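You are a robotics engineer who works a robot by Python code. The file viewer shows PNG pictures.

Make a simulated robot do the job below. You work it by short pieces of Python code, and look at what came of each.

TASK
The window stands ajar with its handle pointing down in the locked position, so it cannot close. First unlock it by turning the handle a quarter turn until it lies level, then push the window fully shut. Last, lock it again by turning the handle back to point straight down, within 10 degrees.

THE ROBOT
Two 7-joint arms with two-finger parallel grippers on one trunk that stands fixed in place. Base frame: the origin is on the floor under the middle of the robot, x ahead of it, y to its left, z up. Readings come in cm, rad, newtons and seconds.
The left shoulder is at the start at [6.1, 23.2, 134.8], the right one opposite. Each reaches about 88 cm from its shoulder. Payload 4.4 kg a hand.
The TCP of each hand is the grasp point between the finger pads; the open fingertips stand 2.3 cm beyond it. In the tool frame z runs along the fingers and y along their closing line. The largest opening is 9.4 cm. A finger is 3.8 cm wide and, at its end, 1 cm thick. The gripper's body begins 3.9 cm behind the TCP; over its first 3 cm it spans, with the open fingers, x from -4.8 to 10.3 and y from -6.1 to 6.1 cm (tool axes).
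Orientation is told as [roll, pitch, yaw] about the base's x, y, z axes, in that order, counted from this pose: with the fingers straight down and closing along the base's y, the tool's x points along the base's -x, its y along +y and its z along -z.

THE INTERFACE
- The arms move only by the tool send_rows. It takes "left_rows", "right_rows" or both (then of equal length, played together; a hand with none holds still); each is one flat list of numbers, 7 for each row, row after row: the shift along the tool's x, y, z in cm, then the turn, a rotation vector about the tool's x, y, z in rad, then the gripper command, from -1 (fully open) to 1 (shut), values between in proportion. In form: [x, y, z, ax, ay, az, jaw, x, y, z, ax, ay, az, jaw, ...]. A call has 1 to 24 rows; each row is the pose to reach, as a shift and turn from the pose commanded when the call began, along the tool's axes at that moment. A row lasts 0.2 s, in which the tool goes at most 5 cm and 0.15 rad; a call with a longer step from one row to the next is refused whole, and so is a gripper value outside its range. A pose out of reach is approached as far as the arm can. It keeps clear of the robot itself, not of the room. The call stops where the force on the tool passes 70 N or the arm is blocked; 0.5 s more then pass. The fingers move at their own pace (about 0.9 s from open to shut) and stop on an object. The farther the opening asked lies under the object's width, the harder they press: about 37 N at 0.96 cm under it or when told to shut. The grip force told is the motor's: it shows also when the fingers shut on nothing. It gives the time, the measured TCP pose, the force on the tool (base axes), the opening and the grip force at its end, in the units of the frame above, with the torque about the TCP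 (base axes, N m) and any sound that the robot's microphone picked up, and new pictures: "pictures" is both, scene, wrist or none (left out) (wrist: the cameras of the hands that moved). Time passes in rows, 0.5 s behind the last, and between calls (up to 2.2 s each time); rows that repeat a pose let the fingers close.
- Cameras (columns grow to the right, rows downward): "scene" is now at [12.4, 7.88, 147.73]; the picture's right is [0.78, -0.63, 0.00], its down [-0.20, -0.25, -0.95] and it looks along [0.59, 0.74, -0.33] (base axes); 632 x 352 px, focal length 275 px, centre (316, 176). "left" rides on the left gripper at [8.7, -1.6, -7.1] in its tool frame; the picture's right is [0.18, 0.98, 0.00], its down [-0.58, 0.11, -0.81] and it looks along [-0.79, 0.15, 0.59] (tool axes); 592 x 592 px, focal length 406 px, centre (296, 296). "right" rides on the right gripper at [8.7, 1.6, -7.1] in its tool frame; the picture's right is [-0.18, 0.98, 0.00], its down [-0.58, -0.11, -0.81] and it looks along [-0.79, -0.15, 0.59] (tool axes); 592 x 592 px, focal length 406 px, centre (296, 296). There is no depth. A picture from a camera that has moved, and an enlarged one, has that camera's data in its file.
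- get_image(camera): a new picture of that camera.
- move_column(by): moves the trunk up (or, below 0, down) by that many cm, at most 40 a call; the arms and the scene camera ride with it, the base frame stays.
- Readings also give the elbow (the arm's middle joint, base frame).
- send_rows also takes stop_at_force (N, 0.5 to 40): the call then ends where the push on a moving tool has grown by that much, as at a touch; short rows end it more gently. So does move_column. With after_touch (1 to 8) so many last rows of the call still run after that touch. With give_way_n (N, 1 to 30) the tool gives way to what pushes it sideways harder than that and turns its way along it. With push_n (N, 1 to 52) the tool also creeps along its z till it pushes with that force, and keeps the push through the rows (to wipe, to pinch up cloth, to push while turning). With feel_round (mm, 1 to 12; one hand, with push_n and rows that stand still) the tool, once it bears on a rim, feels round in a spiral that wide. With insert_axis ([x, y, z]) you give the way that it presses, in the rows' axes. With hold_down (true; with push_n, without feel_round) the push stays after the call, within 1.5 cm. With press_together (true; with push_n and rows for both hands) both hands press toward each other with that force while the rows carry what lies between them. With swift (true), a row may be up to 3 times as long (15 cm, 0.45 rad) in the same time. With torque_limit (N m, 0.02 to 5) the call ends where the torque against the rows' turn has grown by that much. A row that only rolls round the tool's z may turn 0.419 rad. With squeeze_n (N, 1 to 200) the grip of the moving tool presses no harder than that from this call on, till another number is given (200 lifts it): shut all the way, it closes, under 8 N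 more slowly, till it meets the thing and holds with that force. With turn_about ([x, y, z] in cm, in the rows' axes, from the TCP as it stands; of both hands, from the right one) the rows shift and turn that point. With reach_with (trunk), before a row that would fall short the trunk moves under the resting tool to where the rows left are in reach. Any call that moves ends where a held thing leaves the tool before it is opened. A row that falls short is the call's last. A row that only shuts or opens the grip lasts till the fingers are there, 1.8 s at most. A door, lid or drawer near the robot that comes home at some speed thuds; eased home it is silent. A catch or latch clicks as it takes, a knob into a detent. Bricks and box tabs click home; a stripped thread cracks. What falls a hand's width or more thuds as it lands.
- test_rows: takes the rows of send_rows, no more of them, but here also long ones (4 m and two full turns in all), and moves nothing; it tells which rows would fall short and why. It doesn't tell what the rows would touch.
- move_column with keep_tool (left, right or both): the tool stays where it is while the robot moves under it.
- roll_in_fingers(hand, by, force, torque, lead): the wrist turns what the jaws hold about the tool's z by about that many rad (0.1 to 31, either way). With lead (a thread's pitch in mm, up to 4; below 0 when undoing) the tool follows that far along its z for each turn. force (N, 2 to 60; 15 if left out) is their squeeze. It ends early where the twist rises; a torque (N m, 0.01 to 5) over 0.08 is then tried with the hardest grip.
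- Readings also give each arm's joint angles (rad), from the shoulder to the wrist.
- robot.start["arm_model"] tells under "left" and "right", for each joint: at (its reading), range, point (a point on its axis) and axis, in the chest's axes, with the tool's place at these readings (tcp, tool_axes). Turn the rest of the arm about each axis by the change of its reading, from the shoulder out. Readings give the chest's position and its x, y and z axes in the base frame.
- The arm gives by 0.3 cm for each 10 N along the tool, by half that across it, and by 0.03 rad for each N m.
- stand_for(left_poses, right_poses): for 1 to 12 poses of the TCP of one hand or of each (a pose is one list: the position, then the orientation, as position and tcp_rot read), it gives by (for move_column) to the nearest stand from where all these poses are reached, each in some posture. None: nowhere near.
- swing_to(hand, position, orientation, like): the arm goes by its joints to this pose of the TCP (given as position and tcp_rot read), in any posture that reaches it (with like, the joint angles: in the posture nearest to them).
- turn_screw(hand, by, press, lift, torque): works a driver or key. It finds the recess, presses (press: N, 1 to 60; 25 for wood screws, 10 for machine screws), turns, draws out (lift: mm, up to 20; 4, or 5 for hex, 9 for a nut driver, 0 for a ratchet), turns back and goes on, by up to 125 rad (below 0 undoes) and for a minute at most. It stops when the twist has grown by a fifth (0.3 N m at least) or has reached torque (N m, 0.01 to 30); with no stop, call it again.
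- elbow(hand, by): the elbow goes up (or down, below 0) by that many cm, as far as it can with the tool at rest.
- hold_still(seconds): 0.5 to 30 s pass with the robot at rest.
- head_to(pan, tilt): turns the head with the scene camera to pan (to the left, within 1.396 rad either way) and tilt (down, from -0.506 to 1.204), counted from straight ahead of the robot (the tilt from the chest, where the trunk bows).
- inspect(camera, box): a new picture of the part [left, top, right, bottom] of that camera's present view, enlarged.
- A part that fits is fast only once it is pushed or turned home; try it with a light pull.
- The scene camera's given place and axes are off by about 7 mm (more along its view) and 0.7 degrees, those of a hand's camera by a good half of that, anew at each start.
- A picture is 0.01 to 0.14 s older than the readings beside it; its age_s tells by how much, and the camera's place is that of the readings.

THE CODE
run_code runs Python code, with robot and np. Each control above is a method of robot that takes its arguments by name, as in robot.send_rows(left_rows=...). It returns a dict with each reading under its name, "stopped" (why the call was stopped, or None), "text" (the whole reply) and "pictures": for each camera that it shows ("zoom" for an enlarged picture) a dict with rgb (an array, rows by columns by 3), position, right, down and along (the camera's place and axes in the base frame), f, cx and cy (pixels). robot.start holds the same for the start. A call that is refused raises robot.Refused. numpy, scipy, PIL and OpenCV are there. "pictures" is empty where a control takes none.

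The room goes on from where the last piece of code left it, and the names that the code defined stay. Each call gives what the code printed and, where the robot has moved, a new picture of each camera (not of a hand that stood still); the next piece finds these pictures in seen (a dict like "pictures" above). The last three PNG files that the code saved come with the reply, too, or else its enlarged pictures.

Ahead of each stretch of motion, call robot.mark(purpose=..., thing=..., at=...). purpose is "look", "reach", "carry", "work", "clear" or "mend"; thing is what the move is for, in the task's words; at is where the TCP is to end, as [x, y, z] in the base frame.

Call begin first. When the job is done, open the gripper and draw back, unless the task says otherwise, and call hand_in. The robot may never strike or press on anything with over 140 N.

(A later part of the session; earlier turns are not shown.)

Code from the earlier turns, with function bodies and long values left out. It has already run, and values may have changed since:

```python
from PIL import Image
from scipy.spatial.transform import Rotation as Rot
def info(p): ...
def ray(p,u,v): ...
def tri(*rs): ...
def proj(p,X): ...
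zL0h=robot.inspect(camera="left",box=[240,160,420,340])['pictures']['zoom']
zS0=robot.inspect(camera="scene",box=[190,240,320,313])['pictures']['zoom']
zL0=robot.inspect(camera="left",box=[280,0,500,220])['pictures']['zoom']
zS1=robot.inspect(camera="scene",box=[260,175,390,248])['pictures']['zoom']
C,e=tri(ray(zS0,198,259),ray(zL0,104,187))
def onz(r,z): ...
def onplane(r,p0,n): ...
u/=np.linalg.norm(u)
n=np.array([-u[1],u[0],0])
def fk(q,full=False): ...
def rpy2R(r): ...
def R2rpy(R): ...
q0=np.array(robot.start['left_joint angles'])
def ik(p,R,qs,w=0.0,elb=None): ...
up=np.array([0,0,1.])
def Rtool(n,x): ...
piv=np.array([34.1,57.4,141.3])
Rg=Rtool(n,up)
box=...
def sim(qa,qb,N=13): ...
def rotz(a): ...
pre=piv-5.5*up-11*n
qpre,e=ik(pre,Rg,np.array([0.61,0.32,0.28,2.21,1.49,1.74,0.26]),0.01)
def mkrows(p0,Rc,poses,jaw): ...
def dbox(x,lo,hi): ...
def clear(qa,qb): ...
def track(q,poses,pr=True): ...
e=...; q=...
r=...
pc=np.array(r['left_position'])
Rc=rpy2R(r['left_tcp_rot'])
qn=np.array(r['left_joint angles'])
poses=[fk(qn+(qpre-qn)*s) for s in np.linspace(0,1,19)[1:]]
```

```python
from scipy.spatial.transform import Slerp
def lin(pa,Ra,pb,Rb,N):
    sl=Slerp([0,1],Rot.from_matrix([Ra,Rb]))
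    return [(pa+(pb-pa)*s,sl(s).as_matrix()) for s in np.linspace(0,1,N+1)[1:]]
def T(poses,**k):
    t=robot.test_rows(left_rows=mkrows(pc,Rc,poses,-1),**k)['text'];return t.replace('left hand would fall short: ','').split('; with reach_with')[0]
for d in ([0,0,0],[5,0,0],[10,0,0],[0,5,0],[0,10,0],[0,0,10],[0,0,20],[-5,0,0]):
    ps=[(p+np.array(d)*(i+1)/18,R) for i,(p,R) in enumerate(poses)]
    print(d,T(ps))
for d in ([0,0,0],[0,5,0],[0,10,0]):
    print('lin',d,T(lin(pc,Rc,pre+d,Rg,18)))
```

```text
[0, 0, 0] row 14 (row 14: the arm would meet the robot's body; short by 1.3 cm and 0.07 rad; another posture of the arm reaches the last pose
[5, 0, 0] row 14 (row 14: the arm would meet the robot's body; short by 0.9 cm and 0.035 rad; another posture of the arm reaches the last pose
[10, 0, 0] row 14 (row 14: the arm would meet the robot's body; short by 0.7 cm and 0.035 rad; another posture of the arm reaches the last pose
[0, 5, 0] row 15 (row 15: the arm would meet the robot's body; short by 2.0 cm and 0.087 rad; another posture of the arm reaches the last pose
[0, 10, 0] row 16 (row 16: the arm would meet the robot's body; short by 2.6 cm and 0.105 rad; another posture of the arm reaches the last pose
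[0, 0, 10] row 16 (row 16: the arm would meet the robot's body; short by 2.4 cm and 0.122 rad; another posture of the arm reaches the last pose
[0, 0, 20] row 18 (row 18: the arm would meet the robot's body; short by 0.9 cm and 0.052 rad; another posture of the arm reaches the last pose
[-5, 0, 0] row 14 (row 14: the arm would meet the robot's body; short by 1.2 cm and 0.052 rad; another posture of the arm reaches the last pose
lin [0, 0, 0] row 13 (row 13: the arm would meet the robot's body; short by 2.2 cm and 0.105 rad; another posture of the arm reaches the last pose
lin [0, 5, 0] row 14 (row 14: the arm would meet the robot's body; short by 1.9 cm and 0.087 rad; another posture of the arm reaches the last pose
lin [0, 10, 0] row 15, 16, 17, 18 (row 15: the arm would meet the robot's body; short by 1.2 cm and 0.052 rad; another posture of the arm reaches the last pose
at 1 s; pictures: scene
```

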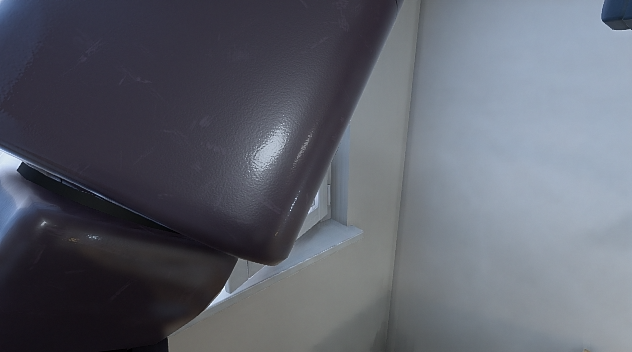

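```python
robot.mark(purpose="reach",thing="window handle",at=pre.tolist())
ss=np.array([.03,.08,.135,.19,.245,.30,.355,.41,.46,.49])
ps=[fk(qn+(qpre-qn)*s) for s in ss];print(T(ps))
r=robot.send_rows(left_rows=mkrows(pc,Rc,ps,-1),pictures="both");print(r['text'])
L2=r['pictures']['left']
qh=np.array(r['left_joint angles']);ph=np.array(r['left_position']);Rh=rpy2R(r['left_tcp_rot'])
q,e=ik(ph,Rh,qh,0,elb=np.array([40,45,110.]));print(q,fk(q,True)[2][3])
```

```text
every row is in reach
clock: 3.9
left_position: [25.76, 48.54, 158.1]
left_tcp_rot: [0.621, 0.61, 0.038]
left_wrist_force: [-0.6, 0.3, 0.5]
left_wrist_torque: [-0.01, -0.01, -0.02]
left_finger_gap: 9.37
left_gripper_force: 0.1
left_joint angles: [1.869, 0.143, 0.977, 1.911, 0.712, 1.478, 0.864]
left_elbow: [42.92, 16.97, 144.25]
right_position: [31.45, 4.77, 152.81]
right_tcp_rot: [0.001, 0.0, 0.0]
right_wrist_force: [0.0, -0.1, 0.5]
right_wrist_torque: [0.0, -0.01, 0.0]
right_finger_gap: 9.39
right_gripper_force: 0.1
right_joint angles: [2.311, 0.745, -1.171, 1.754, -0.724, 1.723, -1.482]
right_elbow: [32.35, -29.25, 161.67]
left joints allow a turn about the tool's z of: [0.698, -2.443]
trunk travel left (down, up): [-31.7, 7.2]
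chest position: [3.36, -0.03, 130.82]
chest axes: [[0.9999, 0.0, -0.0123], [0.0, 1.0, 0.0001], [0.0123, -0.0001, 0.9999]]
head pan, tilt: [0.895, 0.332]
[1.486 0.591 0.507 1.896 1.06  1.987 0.456] [ 43.079  35.619 135.705]
at 4 s; pictures: scene, left
```

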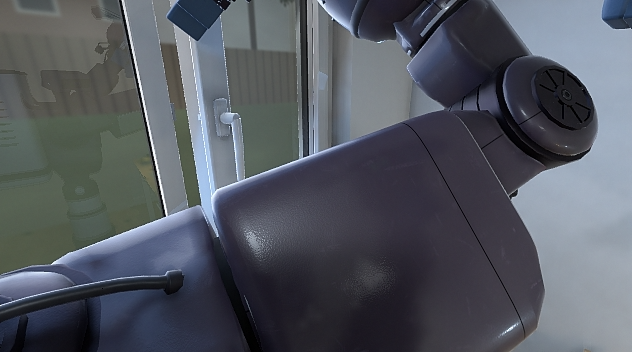

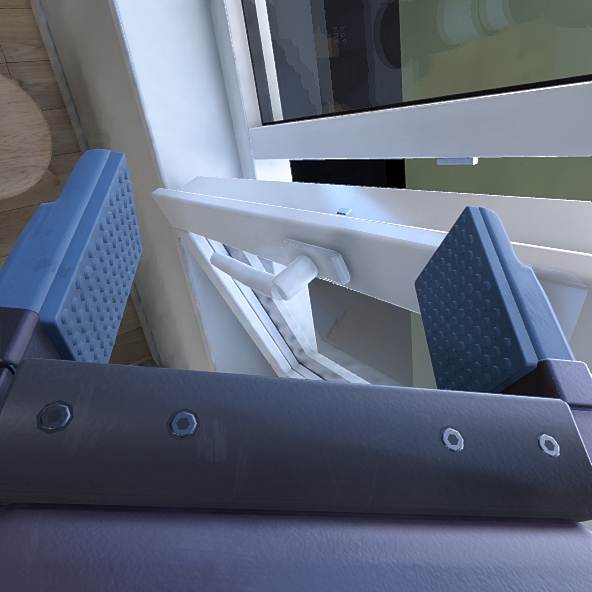

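```python
zL2=robot.inspect(camera="left",box=[190,170,370,350])['pictures']['zoom']
zS3=robot.inspect(camera="scene",box=[145,88,325,188])['pictures']['zoom']
S3=seen['scene']
for nm,X in dict(piv=piv,tip=piv-12.7*up,C=C).items(): print(nm,proj(zL2,X),proj(zS3,X),proj(L2,X))
for z in (0,45,75): print(onz(ray(L2,50,140),z))
```

```text
piv [297.85  402.682] [337.365 104.645] [280.57  292.437]
tip [ 77.109 302.215] [356.918 328.298] [213.456 261.891]
C [-131.666   74.872] [302.657 720.467] [149.98 192.77]
[17.351 60.158  0.   ]
[18.493 55.491 45.   ]
[19.255 52.38  75.   ]
at 4 s; pictures: 046_zoom.png, 047_zoom.png
```

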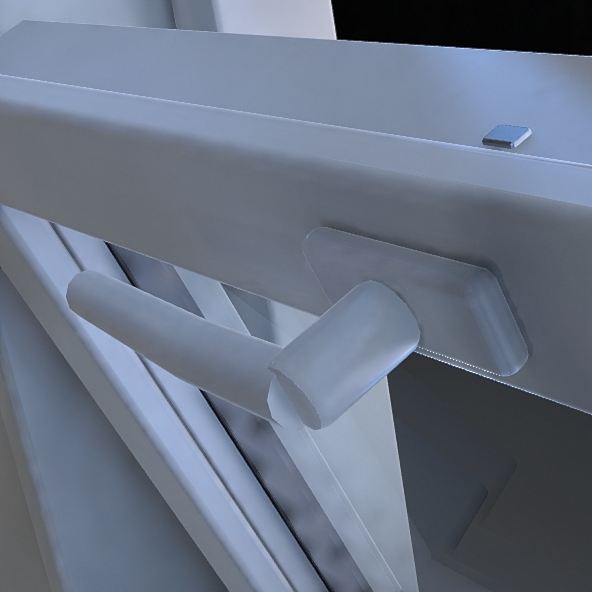

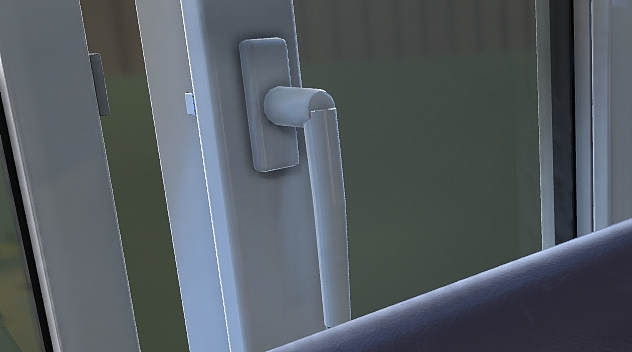

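```python
for nm,a,b,c in (('neck',(296,398),(176,368),(320,110)),('tip',(78,290),(188,127),(337,324)),('latch',(507,133),(420,309),(188,104)),('base',(391,313),(273,360),(280,105))):
    print(nm,tri(ray(zL2,*a),ray(zL0h,*b)),tri(ray(zL2,*a),ray(zL0h,*b),ray(zS3,*c)))
print('keeper',tri(ray(L2,457,161),ray(zS3,99,84)))
print('corner',tri(ray(L2,153,193),ray(zL0,104,187),ray(zS0,198,259)))
qe,e=ik(ph,Rh,qh,0,elb=np.array([43.3,34,136.2]));print(qe,fk(qe,True)[2][3])
ps=[fk(qe+(qpre-qe)*s) for s in np.linspace(0,1,13)[1:]]
track(qe,ps)
```

```text
neck (array([ 33.745,  57.108, 141.762]), [0.0016116620197416775, 0.0016116620197470211]) (array([ 33.591,  57.25 , 141.449]), [0.2766943888508171, 0.3617582944282876, 0.6198880420423407])
tip (array([ 33.632,  57.445, 129.119]), [0.12450121709111786, 0.12450121709113508]) (array([ 33.346,  57.446, 129.222]), [0.2527262023288766, 0.23425799526767516, 0.399343243019529])
latch (array([ 29.255,  64.389, 141.757]), [0.04812905179475918, 0.04812905179476127]) (array([ 29.087,  64.587, 141.396]), [0.2399328038710267, 0.4270986743897647, 0.6482351530178465])
base (array([ 32.677,  60.249, 141.715]), [0.08079308109550681, 0.08079308109550778]) (array([ 32.568,  60.394, 141.421]), [0.183667754330444, 0.35587862006214743, 0.5168607684251191])
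keeper (array([ 27.879,  80.556, 140.918]), [0.3637516664555064, 0.3637516664555119])
corner (array([ 29.343,  60.648, 101.059]), [0.23868440973417013, 0.24983915162328157, 0.23060147744678822])
[1.509 0.549 0.539 1.897 1.038 1.942 0.483] [ 43.538  34.029 136.063]
3 [1.31 0.45 0.5  1.98 1.12 1.85 0.45] 0.0 [ 44.  33. 127.]
6 [1.1  0.35 0.46 2.05 1.21 1.76 0.4 ] 0.0 [ 42.  31. 119.]
9 [0.88 0.25 0.41 2.13 1.31 1.67 0.35] 0.0 [ 38.  30. 111.]
12 [0.66 0.16 0.36 2.21 1.41 1.59 0.28] 0.0 [ 32.  29. 103.]
at 4 s; pictures: none, as the robot has not moved
```

```python
piv=np.array([33.7,57.15,141.65]);G=piv-5.5*up
pre2=G-4.5*n
robot.mark(purpose="reach",thing="window handle",at=pre2.tolist())
r=robot.elbow(hand="left",by=-7.5);print(r['left_elbow'],r['left_joint angles'],r['stopped'])
pc=np.array(r['left_position']);Rc=rpy2R(r['left_tcp_rot']);qn=np.array(r['left_joint angles'])
sl=Slerp([0,1],Rot.from_matrix([Rc,Rg]))
P0,P1,P2,P3=pc,pc+np.array([9,-1.5,-6]),G-13*n+1*up,pre2
N=14;ps=[]
for i in range(1,N+1):
    t=i/N;s=0.5*t+0.5*(3*t*t-2*t**3)
    ps.append(((1-s)**3*P0+3*(1-s)**2*s*P1+3*(1-s)*s*s*P2+s**3*P3,sl(1-(1-s)**1.5).as_matrix()))
ms=min(dbox(np.array([(B-C)@u,(B-C)@n,(B-C)[2]]),np.zeros(3),np.array([47,8,85])) for p,R in ps for B in p+box@R.T)
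tt=T(ps);print(tt,ms);track(qn,ps)
if tt.startswith('every') and ms>4.5:
    r=robot.send_rows(left_rows=mkrows(pc,Rc,ps,-1),pictures="both");print(r['text'])
```

```text
[44.44, 30.67, 136.79] [1.562, 0.468, 0.606, 1.899, 0.99, 1.85, 0.539] None
every row is in reach 6.066219432306876
3 [1.4  0.35 0.58 1.97 1.05 1.76 0.46] 0.0 [ 45.  29. 130.]
6 [1.15 0.21 0.54 2.08 1.16 1.64 0.37] 0.0 [ 42.  26. 119.]
9 [0.9  0.1  0.52 2.18 1.29 1.51 0.32] 0.0 [ 37.  25. 110.]
12 [0.74 0.09 0.55 2.23 1.43 1.4  0.28] 0.0 [ 33.  26. 105.]
clock: 8.5
left_position: [35.43, 53.26, 136.01]
left_tcp_rot: [1.701, 1.569, 0.491]
left_wrist_force: [-0.1, -0.3, 0.5]
left_wrist_torque: [0.01, 0.01, 0.01]
left_finger_gap: 9.37
left_gripper_force: 0.0
left_joint angles: [0.75, 0.051, 0.658, 2.239, 1.47, 1.278, 0.272]
left_elbow: [33.2, 24.44, 104.9]
right_position: [31.44, 4.76, 152.77]
right_tcp_rot: [0.001, 0.0, 0.0]
right_wrist_force: [-0.1, 0.6, -0.3]
right_wrist_torque: [0.0, -0.02, -0.01]
right_finger_gap: 9.39
right_gripper_force: 0.1
right_joint angles: [2.311, 0.745, -1.171, 1.754, -0.724, 1.723, -1.482]
right_elbow: [32.68, -28.94, 161.25]
left joints allow a turn about the tool's z of: [0.175, -2.618]
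trunk travel left (down, up): [-31.7, 7.2]
chest position: [3.34, -0.08, 130.95]
chest axes: [[0.9999, 0.0, -0.0125], [0.0, 1.0, -0.0001], [0.0125, 0.0001, 0.9999]]
head pan, tilt: [0.895, 0.332]
at 9 s; pictures: scene, left
```

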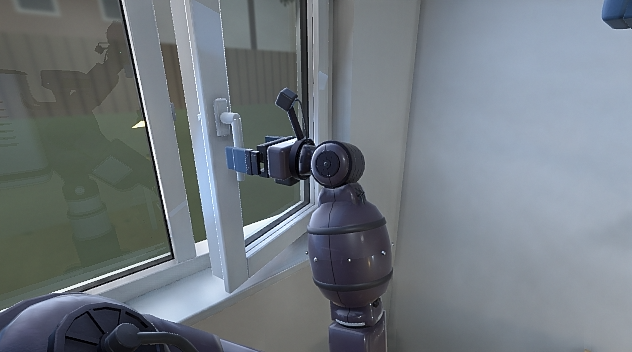

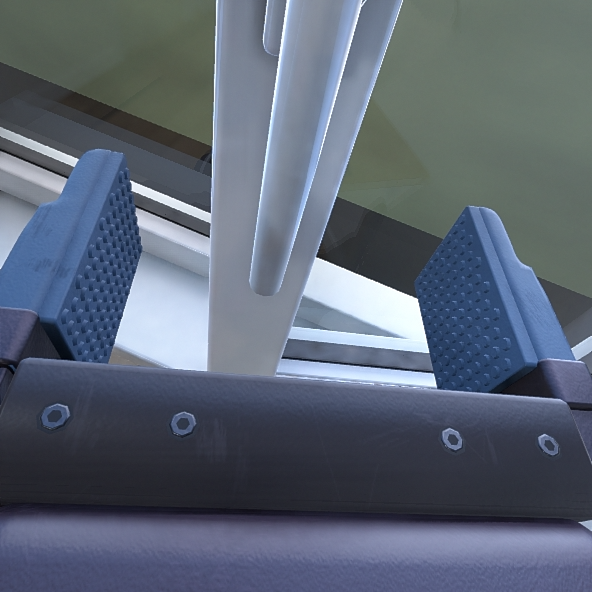

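```python
L3=seen['left'];S4=seen['scene']
pc=np.array(r['left_position']);Rc=rpy2R(r['left_tcp_rot'])
print(tri(ray(zL2,78,290),ray(zL0h,188,127),ray(L3,265,284)))
for uv in ((265,284),(291,160),(322,10)):
    X=onplane(ray(L3,*uv),G,n);print(X,Rc.T@(X-pc))
for uv in ((263,160),(319,160)):
    X=onplane(ray(L3,*uv),G,n);print('edge',Rc.T@(X-pc))
# fingertips, inner edges
for uv in ((123,153),(142,246),(469,207),(415,284)):
    X=onplane(ray(L3,*uv),pc+2.3*Rc[:,2],Rc[:,2]);print('finger',Rc.T@(X-pc))
a=onz(ray(L3,287,340),109);b=onz(ray(L3,430,352),109);print('sash',a,b,np.degrees(np.arctan2(*(b-a)[1::-1])))
a=onz(ray(L3,0,127),109);b=onz(ray(L3,210,214),109);print('frame',a,b,np.degrees(np.arctan2(*(b-a)[1::-1])))
z=robot.inspect(camera="scene",box=[130,60,370,300])
```

```text
(array([ 33.473,  57.375, 129.366]), [0.1423133357905415, 0.14179560636476513, 0.048359833805063056])
[ 33.499  57.074 129.76 ] [-6.25  -0.472  4.249]
[ 33.491  57.071 136.527] [ 0.517 -0.468  4.25 ]
[ 33.476  57.065 140.876] [ 4.866 -0.476  4.251]
edge [ 0.344 -1.376  4.25 ]
edge [0.69  0.441 4.251]
finger [ 1.239 -5.197  2.3  ]
finger [-2.446 -5.104  2.3  ]
finger [1.247 4.983 2.3  ]
finger [-2.673  4.96   2.3  ]
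sash [ 34.403  67.424 109.   ] [ 48.995  73.184 109.   ] 21.542682479784702
frame [-10.238  79.515 109.   ] [ 19.333  79.561 109.   ] 0.08948453388811238
at 9 s; pictures: 052_zoom.png
```

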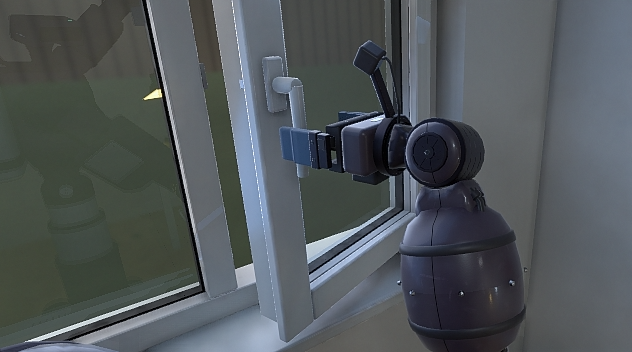

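```python
yaw=np.radians(21.3);u=np.array([np.cos(yaw),np.sin(yaw),0]);n=np.array([-u[1],u[0],0]);Rg=Rtool(n,up)
Gp=pc+Rc@np.array([0,-0.38,4.25])
robot.mark(purpose="reach",thing="window handle",at=Gp.tolist())
sl=Slerp([0,1],Rot.from_matrix([Rc,Rg]))
ps=[(pc+(Gp-pc)*s,sl(s).as_matrix()) for s in (.25,.6,.88,1,1)]
r=robot.send_rows(left_rows=mkrows(pc,Rc,ps,[-0.8,-0.5,-0.2,0.1,1]),pictures="both");print(r['text'])
```

```text
clock: 10.7
left_position: [33.55, 56.92, 135.88]
left_tcp_rot: [2.599, 1.567, 1.404]
left_wrist_force: [4.8, 2.9, 1.3]
left_wrist_torque: [0.03, 0.02, 0.01]
left_finger_gap: 1.67
left_gripper_force: 36.9
left_joint angles: [0.745, 0.12, 0.749, 2.231, 1.566, 1.239, 0.244]
left_elbow: [33.41, 27.77, 105.11]
right_position: [31.4, 4.78, 152.77]
right_tcp_rot: [0.001, 0.002, 0.0]
right_wrist_force: [0.7, -0.7, -0.4]
right_wrist_torque: [0.0, -0.02, 0.03]
right_finger_gap: 9.39
right_gripper_force: 0.0
right_joint angles: [2.311, 0.745, -1.171, 1.754, -0.724, 1.723, -1.482]
right_elbow: [32.23, -28.96, 161.41]
left joints allow a turn about the tool's z of: [3.142, -2.618]
trunk travel left (down, up): [-31.7, 7.2]
chest position: [3.4, 0.04, 130.74]
chest axes: [[0.9999, 0.0, -0.0131], [0.0, 1.0, -0.0002], [0.0131, 0.0002, 0.9999]]
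head pan, tilt: [0.895, 0.332]
at 11 s; pictures: scene, left
```

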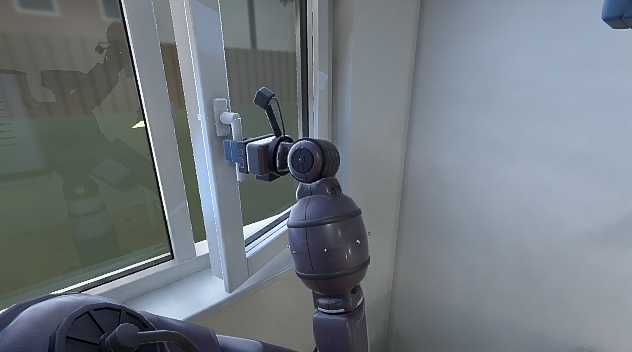

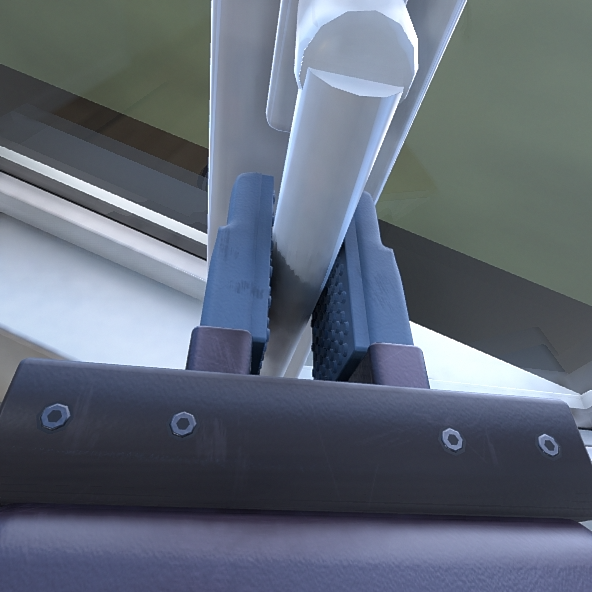

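```python
L4=seen['left']
pc=np.array(r['left_position']);Rc=rpy2R(r['left_tcp_rot'])
X,e=tri(ray(zL2,296,398),ray(zL0h,176,368),ray(L4,357,68));print(X,e,Rc.T@(X-pc))
for dz in (-.3,0,.3):
  print(dz,[ (Rc.T@(onplane(ray(L4,*uv),pc+dz*Rc[:,2],Rc[:,2])-pc)).round(2) for uv in ((357,68),(363,11),(298,72),(417,66),(308,68),(403,87))])
PV=pc+Rc@np.array([5.7,0.05,0])
def turnposes(pc,Rc,PV,axis,angs):
    out=[]
    for a in angs:
        Q=Rot.from_rotvec(axis*a).as_matrix();out.append((PV+Q@(pc-PV),Q@Rc))
    return out
ps=turnposes(pc,Rc,PV,-n,np.linspace(0,np.pi/2,13)[1:]);print(T(ps));track(np.array(r['left_joint angles']),ps)
```

```text
[ 33.738  57.102 141.706] [0.04253310324488502, 0.04746752416258442, 0.08775836229007764] [5.825 0.253 0.119]
-0.3 [array([ 5.93,  0.1 , -0.3 ]), array([ 6.71, -0.05, -0.3 ]), array([ 5.7 , -0.82, -0.3 ]), array([ 6.14,  1.03, -0.3 ]), array([ 5.79, -0.67, -0.3 ]), array([ 5.78,  0.94, -0.3 ])]
0 [array([ 5.81,  0.17, -0.  ]), array([6.62, 0.01, 0.  ]), array([ 5.56, -0.79, -0.  ]), array([6.02, 1.14, 0.  ]), array([ 5.66, -0.64,  0.  ]), array([ 5.65,  1.05, -0.  ])]
0.3 [array([5.68, 0.23, 0.3 ]), array([6.53, 0.07, 0.3 ]), array([ 5.43, -0.76,  0.3 ]), array([5.91, 1.25, 0.3 ]), array([ 5.52, -0.6 ,  0.3 ]), array([5.52, 1.15, 0.3 ])]
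every row is in reach
3 [0.76 0.14 0.74 2.16 1.54 1.25 0.69] 0.0 [ 34.  28. 106.]
6 [0.8  0.17 0.74 2.1  1.53 1.26 1.09] 0.0 [ 35.  29. 107.]
9 [0.85 0.21 0.73 2.05 1.53 1.27 1.48] 0.0 [ 36.  30. 109.]
12 [0.89 0.24 0.72 2.02 1.53 1.28 1.84] 0.0 [ 37.  31. 110.]
at 11 s; pictures: scene
```

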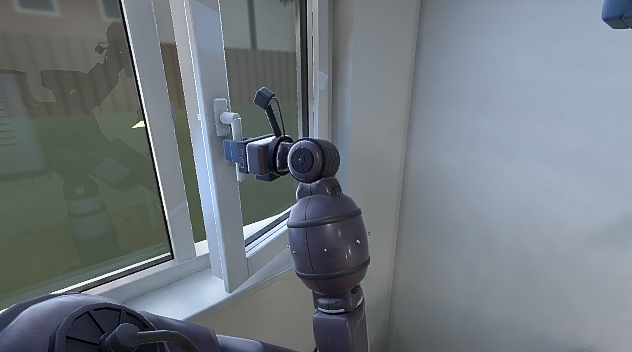

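```python
PV=pc+Rc@np.array([5.8,0.1,0])
angs=np.radians([3,9,17,25,33,41,49,57,65,73,80,86,90])
ps=turnposes(pc,Rc,PV,-n,angs)
robot.mark(purpose="work",thing="window handle",at=ps[-1][0].tolist())
p_grip,R_grip=pc.copy(),Rc.copy()
r=robot.send_rows(left_rows=mkrows(pc,Rc,ps,1),stop_at_force=30,pictures="both");print(r['text']);print(ps[-1][0])
print(rpy2R(r['left_tcp_rot']))
```

```text
clock: 14.8
left_position: [38.81, 58.98, 140.97]
left_tcp_rot: [1.543, 0.055, 0.368]
left_wrist_force: [-12.4, -7.7, -24.2]
left_wrist_torque: [-0.81, 1.27, -0.27]
left_finger_gap: 2.09
left_gripper_force: 37.0
left_joint angles: [0.897, 0.227, 0.731, 2.025, 1.532, 1.286, 1.778]
left_elbow: [37.55, 29.75, 110.45]
right_position: [31.46, 4.83, 152.77]
right_tcp_rot: [0.001, 0.0, 0.0]
right_wrist_force: [-0.6, 0.6, 0.1]
right_wrist_torque: [-0.04, 0.04, 0.0]
right_finger_gap: 9.39
right_gripper_force: 0.1
right_joint angles: [2.311, 0.745, -1.171, 1.752, -0.724, 1.724, -1.482]
right_elbow: [32.23, -28.96, 161.41]
left joints allow a turn about the tool's z of: [4.363, -1.047]
trunk travel left (down, up): [-31.7, 7.2]
chest position: [3.22, 0.02, 130.65]
chest axes: [[0.9999, 0.0, -0.0124], [0.0, 1.0, -0.0005], [0.0124, 0.0005, 0.9999]]
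head pan, tilt: [0.895, 0.332]
[ 39.037  59.059 141.591]
[[-0.932  0.041 -0.361]
 [-0.359  0.046  0.932]
 [ 0.055  0.998 -0.028]]
at 15 s; pictures: scene, left
```

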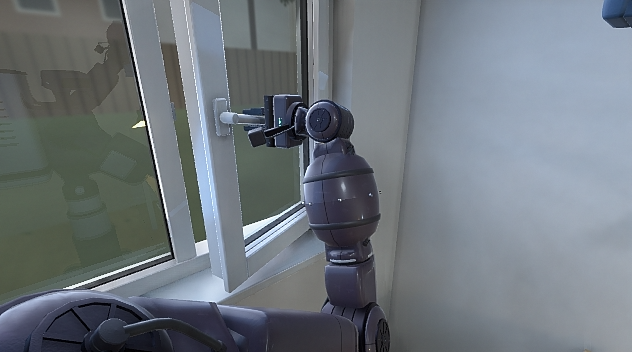

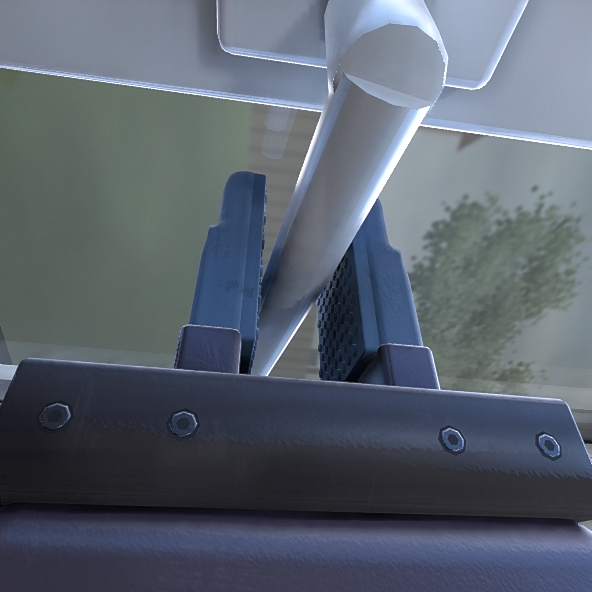

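```python
print(r['stopped'])
L5=seen['left'];S5=seen['scene']
pc=np.array(r['left_position']);Rc=rpy2R(r['left_tcp_rot'])
def sashxy(cam,uv,depth,P=None,nn=None):
    P=PV if P is None else P;nn=n if nn is None else nn;uu=np.array([nn[1],-nn[0],0])
    X=onplane(ray(cam,*uv),P+depth*nn,nn)-P;return np.array([X@uu,X[2]])
def ang(cam,a,b,depth,**k):
    A=sashxy(cam,a,depth,**k);B=sashxy(cam,b,depth,**k);return A,B,np.degrees(np.arctan2(*(B-A)[::-1]))
print('pivot',sashxy(L5,(392,76),0))
print('edge1',ang(L5,(335,92),(268,268),0));print('edge2',ang(L5,(428,110),(270,370),0))
print('stile',ang(L5,(0,68),(591,148),4.7))
z=robot.inspect(camera="scene",box=[185,88,293,148])
z=robot.inspect(camera="left",box=[130,0,530,400])
```

```text
None
pivot [-0.142  0.229]
edge1 (array([ 0.256, -0.65 ]), array([ 5.123, -1.433]), np.float64(-9.141910920285733))
edge2 (array([0.332, 1.043]), array([11.229, -0.889]), np.float64(-10.057694578865311))
stile (array([ 3.287, -9.427]), array([3.17 , 8.395]), np.float64(90.3778993666997))
at 15 s; pictures: 059_zoom.png, 060_zoom.png
```

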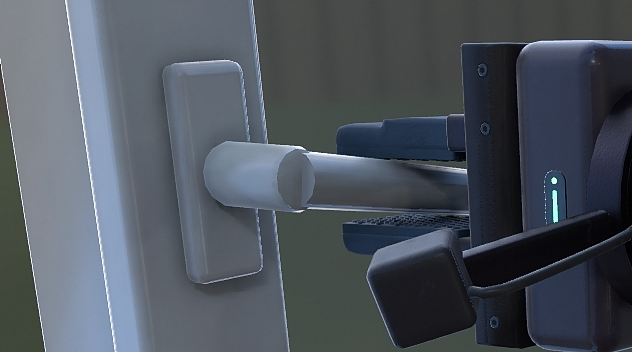

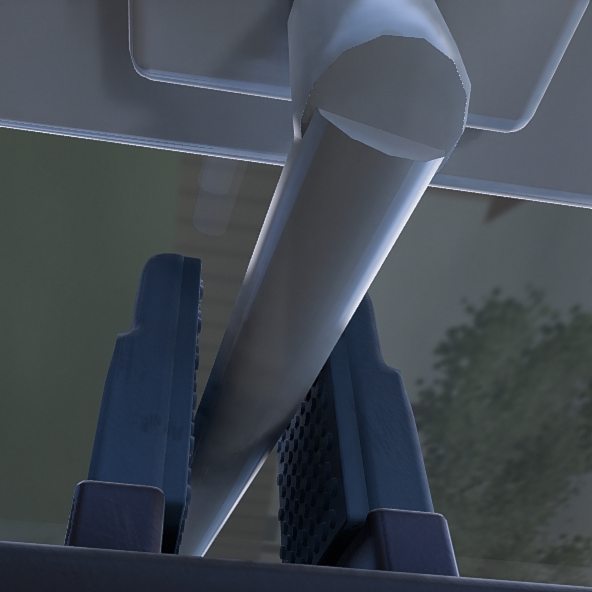

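```python
pcm,Rcm=ps[-1]
PV=PV-0.15*u+0.15*up
ps=turnposes(pcm,Rcm,PV,-n,np.radians([2.5,5,7.5,9.5]))
ps=[(p-0.2*u*(i+1)/4,R) for i,(p,R) in enumerate(ps)]
robot.mark(purpose="work",thing="window handle",at=ps[-1][0].tolist())
r=robot.send_rows(left_rows=mkrows(pcm,Rcm,ps,1),stop_at_force=14,pictures="both")
def show(r):
    print('\n'.join(l for l in r['text'].split('\n') if not l.startswith(('right','chest','trunk','head'))))
    R=rpy2R(r['left_tcp_rot']);print('F tool',R.T@r['left_wrist_force'],'T tool',R.T@r['left_wrist_torque'])
show(r);print(ps[-1][0])
```

```text
clock: 16.0
left_position: [38.83, 59.17, 141.81]
left_tcp_rot: [1.544, -0.113, 0.368]
left_wrist_force: [-2.3, -1.6, -26.5]
left_wrist_torque: [-0.74, 1.31, -0.23]
left_finger_gap: 2.09
left_gripper_force: 36.8
left_joint angles: [0.918, 0.239, 0.728, 2.025, 1.538, 1.286, 1.923]
left_elbow: [37.93, 30.51, 111.06]
left joints allow a turn about the tool's z of: [4.887, -0.873]
F tool [  5.692 -26.033   0.032] T tool [ 0.244 -0.164  1.493]
[ 38.811  58.971 142.577]
at 16 s; pictures: scene, left
```

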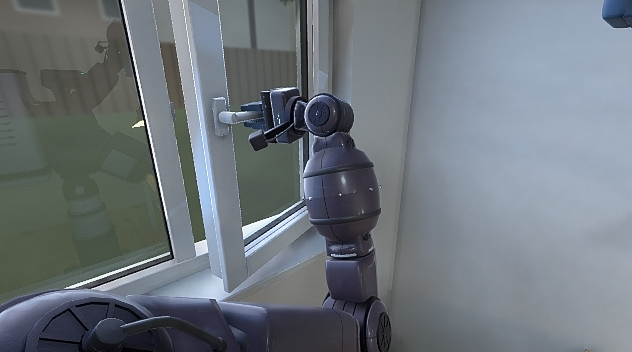

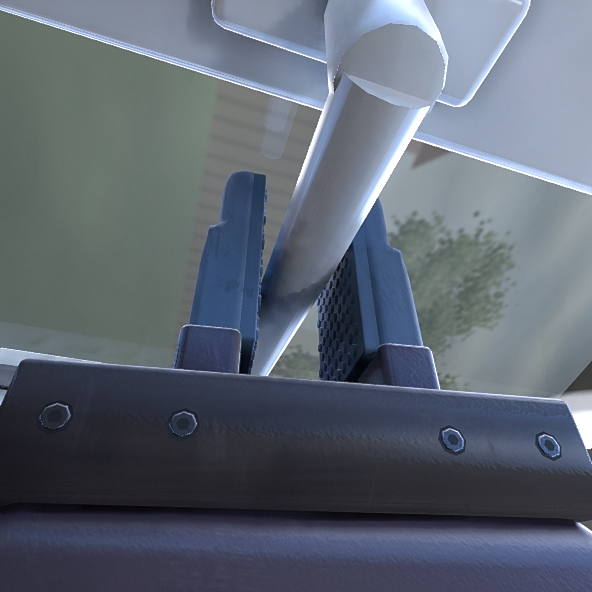

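```python
L6=seen['left'];S6=seen['scene']
print('pivot',sashxy(L6,(392,76),0))
print('edge1',ang(L6,(335,92),(268,268),0));print('edge2',ang(L6,(428,110),(270,370),0))
print('stile',ang(L6,(0,8),(591,194),4.7))
def vtri(*rs):
    return tri(*[(o*[1,1,0],d*[1,1,0]/np.linalg.norm(d[:2])) for o,d in rs])
print('mullion edge',vtri(ray(zL0,400,222),ray(zL0,527,555),ray(L2,256,158),ray(L2,591,156)))
print('mullion left foot',tri(ray(zL0,436,143),ray(L2,250,128)))
# scene bearing error from the neck
o,d=ray(zS3,320,110);X=np.array([33.74,57.1,141.7]);da=np.arctan2(*(X-o)[1::-1])-np.arctan2(d[1],d[0]);print('bearing err',np.degrees(da))
for k in (0,.5,1):
    o,d=ray(zS1,333,95);d=rotz(da*k)@d
    o2,d2=ray(zS1,326,188);d2=rotz(da*k)@d2
    print(k,'barrel',onplane((o,d),np.array([0,78.3,0]),np.array([0,1.,0])),'sash corner',onplane((o2,d2),np.array([29.35,60.6,0]),n))
# sash direction from long edges
for cam,a,b in ((zL2,(205,392),(328,590)),(zL2,(105,243),(328,590)),(L3,(287,340),(430,352))):
    A=onz(ray(cam,*a),109);B=onz(ray(cam,*b),109);print(A,B,np.degrees(np.arctan2(*(B-A)[1::-1])))
```

```text
pivot [-0.05  -0.146]
edge1 (array([ 0.473, -0.927]), array([ 5.266, -0.906]), np.float64(0.2573192589119049))
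edge2 (array([0.275, 0.711]), array([11.011,  0.583]), np.float64(-0.6860230120883767))
stile (array([ 3.244, -8.569]), array([3.266, 9.82 ]), np.float64(89.93255662656479))
mullion edge (array([27.433, 78.591,  0.   ]), [0.06941499157418818, 0.06719671333900479, 0.14272269289941608, 0.14463999527023752])
mullion left foot (array([ 22.509,  78.431, 103.638]), [0.0484060736732405, 0.04840607367325016])
bearing err -0.7495477706820819
0 barrel [ 74.747  78.3   108.049] sash corner [ 73.871  77.958 100.537]
0.5 barrel [ 75.574  78.3   107.817] sash corner [75.12  78.445 99.934]
1 barrel [ 76.41  78.3  107.58] sash corner [76.4   78.944 99.314]
[ 47.233  70.406 109.   ] [ 61.653  75.49  109.   ] 19.420037942721795
[ 38.161  66.877 109.   ] [ 61.653  75.49  109.   ] 20.13414469151397
[ 34.403  67.424 109.   ] [ 48.995  73.184 109.   ] 21.542682479784702
at 16 s; pictures: none, as the robot has not moved
```

```python
pcm,Rcm=ps[-1]
hin=np.array([75.3,77.6,0])
def swingpose(p,R,deg):
    Z=rotz(-np.radians(deg));return hin+Z@(p-hin),Z@R
degs=[0.6,2,4,6.2,8.4,10.6,12.6,14.2,15.2]
unt=[3,6,8.5,9.5,9.5,9.5,9.5,9.5,9.5]
ps=[]
for dg,ut in zip(degs,unt):
    p,R=turnposes(pcm,Rcm,PV,n,[np.radians(ut)])[0]
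    R=rotz(-np.radians(1.0)*dg/15.2)@R
    ps.append(swingpose(p-0.08*u*ut/9.5,R,dg))
tt=robot.test_rows(left_rows=mkrows(pcm,Rcm,ps,1))['text'];print(tt)
if tt.startswith('every'):
    robot.mark(purpose="work",thing="window",at=ps[-1][0].tolist())
    r=robot.send_rows(left_rows=mkrows(pcm,Rcm,ps,1),pictures="both");show(r);print(ps[-1][0],R2rpy(ps[-1][1]))
```

```text
every row is in reach
clock: 18.2
left_position: [35.51, 69.05, 141.83]
left_tcp_rot: [1.568, 0.001, 0.076]
left_wrist_force: [9.1, 1.4, 6.0]
left_wrist_torque: [-0.09, 0.21, -0.41]
left_finger_gap: 1.66
left_gripper_force: 36.6
left_joint angles: [0.859, 0.391, 0.946, 2.061, 2.124, 1.136, 1.546]
left_elbow: [35.72, 36.53, 111.33]
left joints allow a turn about the tool's z of: [5.411, -2.793]
F tool [-9.174  6.011  0.688] T tool [ 0.073 -0.409  0.217]
[ 35.168  69.186 141.624] [ 1.567 -0.002  0.092]
at 18 s; pictures: scene, left
```

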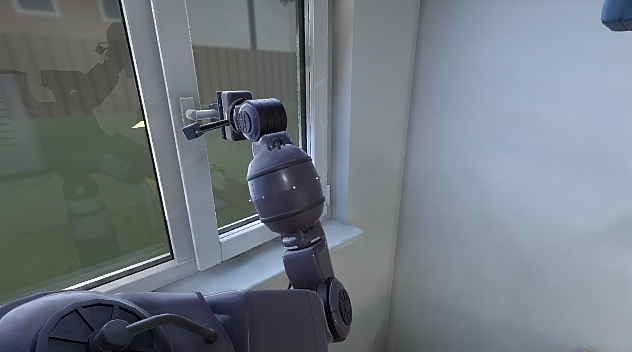

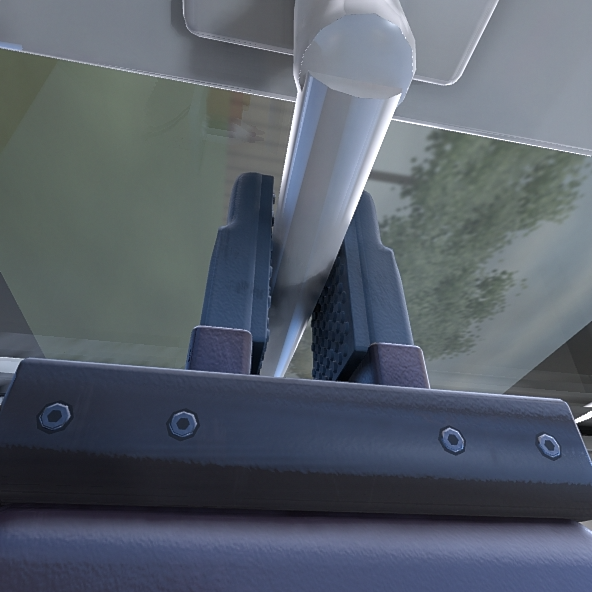

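```python
pcm,Rcm=ps[-1];r_prev=r
degs=np.arange(1,11)*0.7
ps=[swingpose(pcm+np.array([0.2,0,0.08])*min(1,(i+1)/5),Rcm,d) for i,d in enumerate(degs)]
robot.mark(purpose="work",thing="window",at=ps[6][0].tolist())
r=robot.send_rows(left_rows=mkrows(pcm,Rcm,ps,1),stop_at_force=22,pictures="both");show(r)
z=robot.inspect(camera="scene",box=[120,190,360,300])
```

```text
clock: 20.4
left_position: [35.15, 71.74, 141.86]
left_tcp_rot: [1.565, 0.001, 0.0]
left_wrist_force: [4.2, -4.7, -3.1]
left_wrist_torque: [0.04, 0.07, -0.06]
left_finger_gap: 1.66
left_gripper_force: 37.3
left_joint angles: [0.84, 0.449, 0.998, 2.033, 2.286, 1.131, 1.485]
left_elbow: [35.07, 39.27, 111.52]
left joints allow a turn about the tool's z of: [5.411, -2.793]
stopped in row 9 (left hand): the force on the tool changed by as much as was asked; the commanded pose now lies on the row's line, as far along as the tool got
F tool [-4.203 -3.123 -4.682] T tool [-0.04 -0.06  0.07]
at 20 s; pictures: scene, left, 067_zoom.png
```

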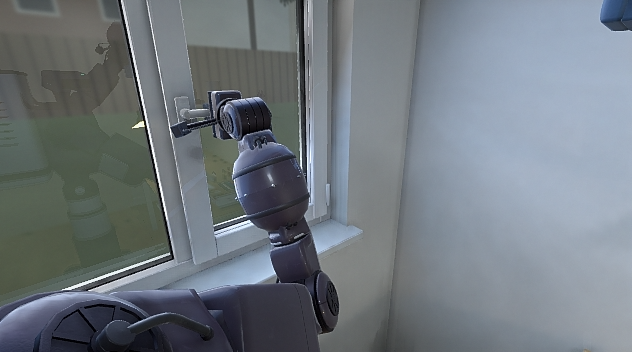

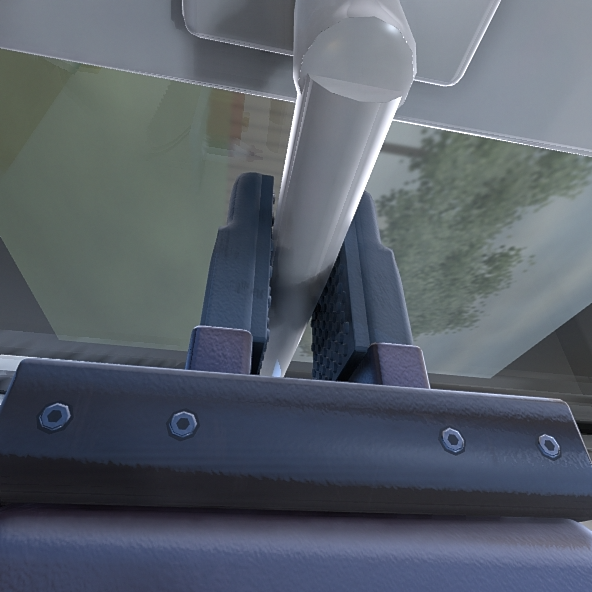

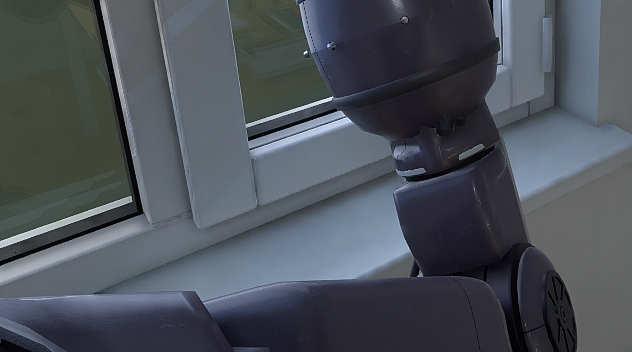

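```python
r_touch=r
robot.mark(purpose="work",thing="window",at=[35.15,72.1,141.8])
r=robot.send_rows(left_rows=[-0.02,-0.02,0.3,0,0,0,1, -0.05,-0.04,0.65,0,0,0,1],pictures="both");show(r)
zS5=robot.inspect(camera="scene",box=[160,225,268,285])['pictures']['zoom']
zS6=robot.inspect(camera="scene",box=[130,75,238,135])['pictures']['zoom']
```

```text
clock: 21.1
left_position: [35.15, 71.75, 141.86]
left_tcp_rot: [1.565, 0.001, 0.0]
left_wrist_force: [3.5, -16.5, -4.8]
left_wrist_torque: [-0.14, 0.11, -0.02]
left_finger_gap: 1.66
left_gripper_force: 37.4
left_joint angles: [0.84, 0.45, 1.0, 2.03, 2.288, 1.127, 1.487]
left_elbow: [35.01, 39.15, 111.46]
left joints allow a turn about the tool's z of: [5.411, -2.793]
F tool [ -3.505  -4.892 -16.472] T tool [ 0.14 -0.02  0.11]
at 21 s; pictures: scene, 070_zoom.png, 071_zoom.png
```

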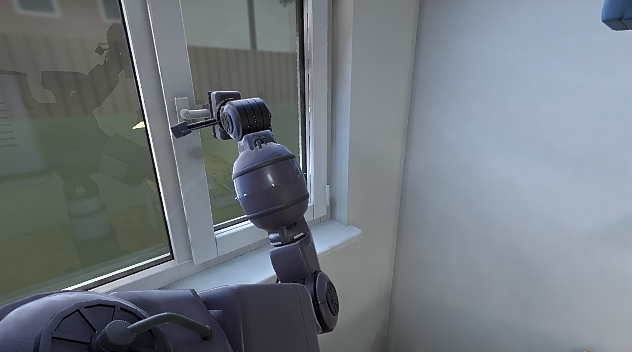

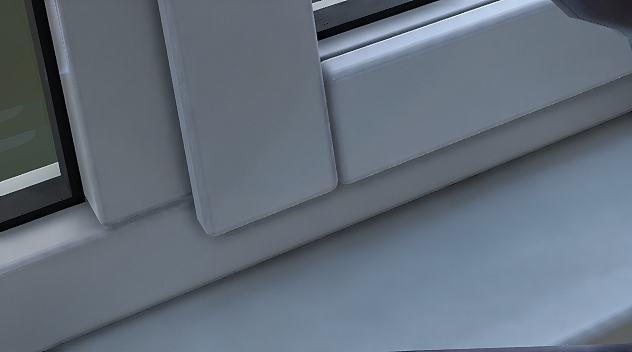

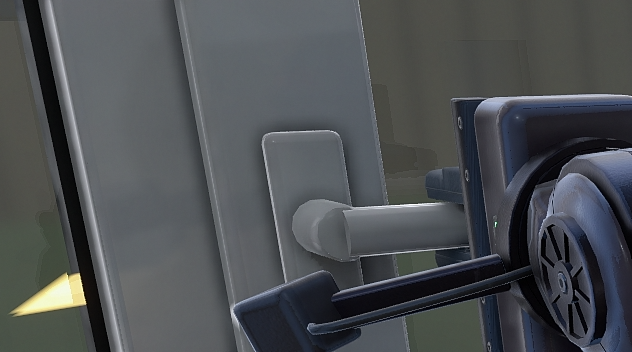

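```python
pc=np.array(r['left_position']);Rc=rpy2R(r['left_tcp_rot'])
n=np.array([0,1.,0]);u=np.array([1.,0,0])
L7=robot.get_image(camera='left')['pictures']['left']
PV=pc+np.array([-5.72,0,0.0]);print('pivot',sashxy(L7,(359,72),0))
angs=np.radians([3,9,17,25,33,41,49,57,65,73,81,89,95,99])
ps=turnposes(pc,Rc,PV,n,angs)
tt=robot.test_rows(left_rows=mkrows(pc,Rc,ps,1))['text'];print(tt)
qf=track(np.array(r['left_joint angles']),ps);el=fk(qf,True)[2][3];print(qf,el)
if tt.startswith('every') and el[1]<52:
    robot.mark(purpose="work",thing="window handle",at=ps[-1][0].tolist())
    r=robot.send_rows(left_rows=mkrows(pc,Rc,ps,1),stop_at_force=40,pictures="both");show(r);print(ps[-1][0])
```

```text
pivot [0.09  0.008]
every row is in reach
3 [0.74 0.47 0.96 2.05 2.3  1.18 1.28] 0.0 [ 32.  40. 109.]
6 [0.59 0.51 0.91 2.08 2.36 1.26 0.97] 0.0 [ 28.  43. 106.]
9 [0.44 0.58 0.88 2.12 2.43 1.35 0.66] 0.0 [ 23.  46. 105.]
12 [0.28 0.66 0.87 2.17 2.52 1.45 0.34] 0.0 [ 17.  49. 105.]
[0.214 0.701 0.871 2.182 2.561 1.491 0.215] [ 14.554  50.117 104.936]
clock: 25.6
left_position: [29.35, 71.85, 136.22]
left_tcp_rot: [-1.497, 1.471, -3.09]
left_wrist_force: [22.4, -14.8, -0.5]
left_wrist_torque: [-0.41, -1.6, -0.29]
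left_finger_gap: 2.02
left_gripper_force: 36.7
left_joint angles: [0.223, 0.702, 0.876, 2.173, 2.592, 1.482, 0.265]
left_elbow: [14.76, 50.06, 105.32]
left joints allow a turn about the tool's z of: [3.665, -4.363]
heard: thud
F tool [  1.655  22.666 -14.303] T tool [-0.338 -0.343 -1.606]
[ 28.535  71.75  136.21 ]
at 26 s; pictures: scene, right, left
```

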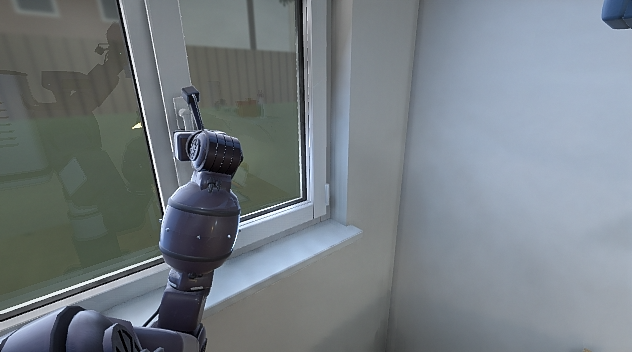

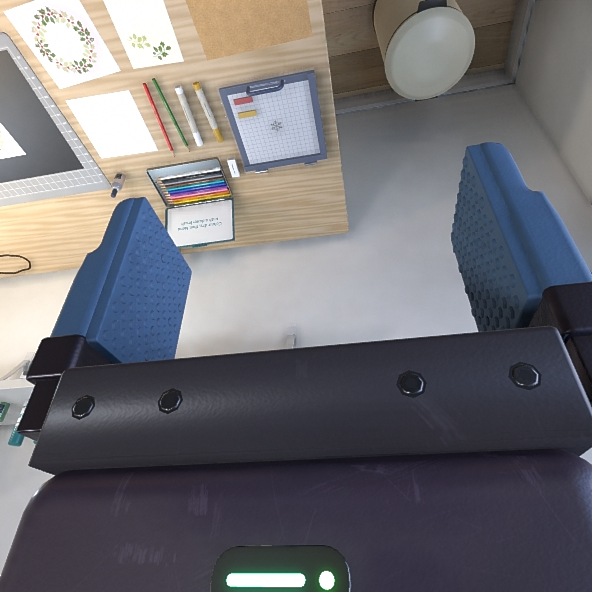

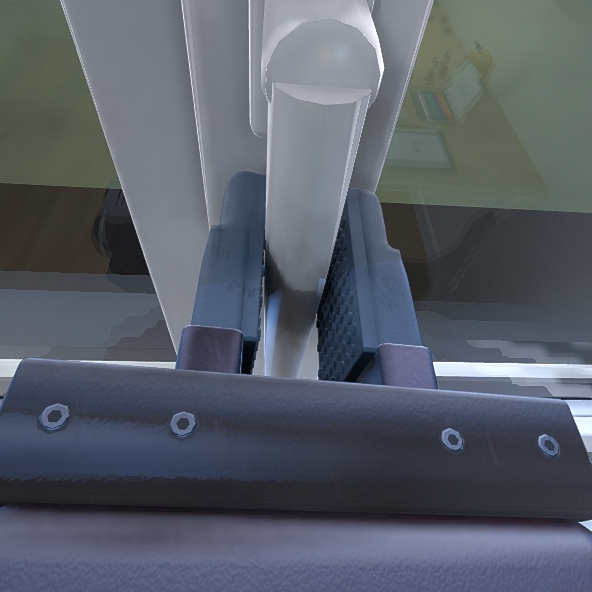

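```python
L8=seen['left'];S8=seen['scene'];r_lock=r
print(r['text'])
print('pivot',sashxy(L8,(324,75),0))
print('edge1',ang(L8,(269,105),(267,270),0));print('edge2',ang(L8,(368,105),(325,280),0))
print('stile',ang(L8,(433,0),(378,190),4.7))
a=S4['rgb'].astype(int);b=S8['rgb'].astype(int)
Image.fromarray(np.vstack([S4['rgb'],S8['rgb']])).resize((1264,1408)).save('cmp.png')
zz=robot.inspect(camera="scene",box=[0,200,270,352])['pictures']['zoom'];Image.fromarray(zz['rgb']).save('a.png')
zz=robot.inspect(camera="left",box=[0,120,240,360])['pictures']['zoom'];Image.fromarray(zz['rgb']).save('b.png')
```

```text
clock: 25.6
left_position: [29.35, 71.85, 136.22]
left_tcp_rot: [-1.497, 1.471, -3.09]
left_wrist_force: [22.4, -14.8, -0.5]
left_wrist_torque: [-0.41, -1.6, -0.29]
left_finger_gap: 2.02
left_gripper_force: 36.7
left_joint angles: [0.223, 0.702, 0.876, 2.173, 2.592, 1.482, 0.265]
left_elbow: [14.76, 50.06, 105.32]
right_position: [31.79, 4.59, 152.74]
right_tcp_rot: [0.003, 0.004, 0.0]
right_wrist_force: [0.5, 0.8, 0.0]
right_wrist_torque: [0.0, -0.01, 0.01]
right_finger_gap: 9.39
right_gripper_force: 0.0
right_joint angles: [2.309, 0.745, -1.171, 1.754, -0.724, 1.723, -1.48]
right_elbow: [32.69, -28.89, 161.39]
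left joints allow a turn about the tool's z of: [3.665, -4.363]
trunk travel left (down, up): [-31.7, 7.1]
chest position: [3.66, -0.22, 130.75]
chest axes: [[0.9999, 0.0, -0.0151], [0.0, 1.0, 0.0017], [0.0151, -0.0017, 0.9999]]
head pan, tilt: [0.895, 0.332]
heard: thud
pivot [-0.045 -0.221]
edge1 (array([-0.944, -0.806]), array([-0.856, -5.394]), np.float64(-88.91168710514674))
edge2 (array([ 0.808, -0.679]), array([ 0.762, -5.737]), np.float64(-90.51726872048076))
stile (array([ 2.979, -0.471]), array([ 3.083, -6.335]), np.float64(-88.98425675748723))
at 26 s; pictures: cmp.png, a.png, b.png
```

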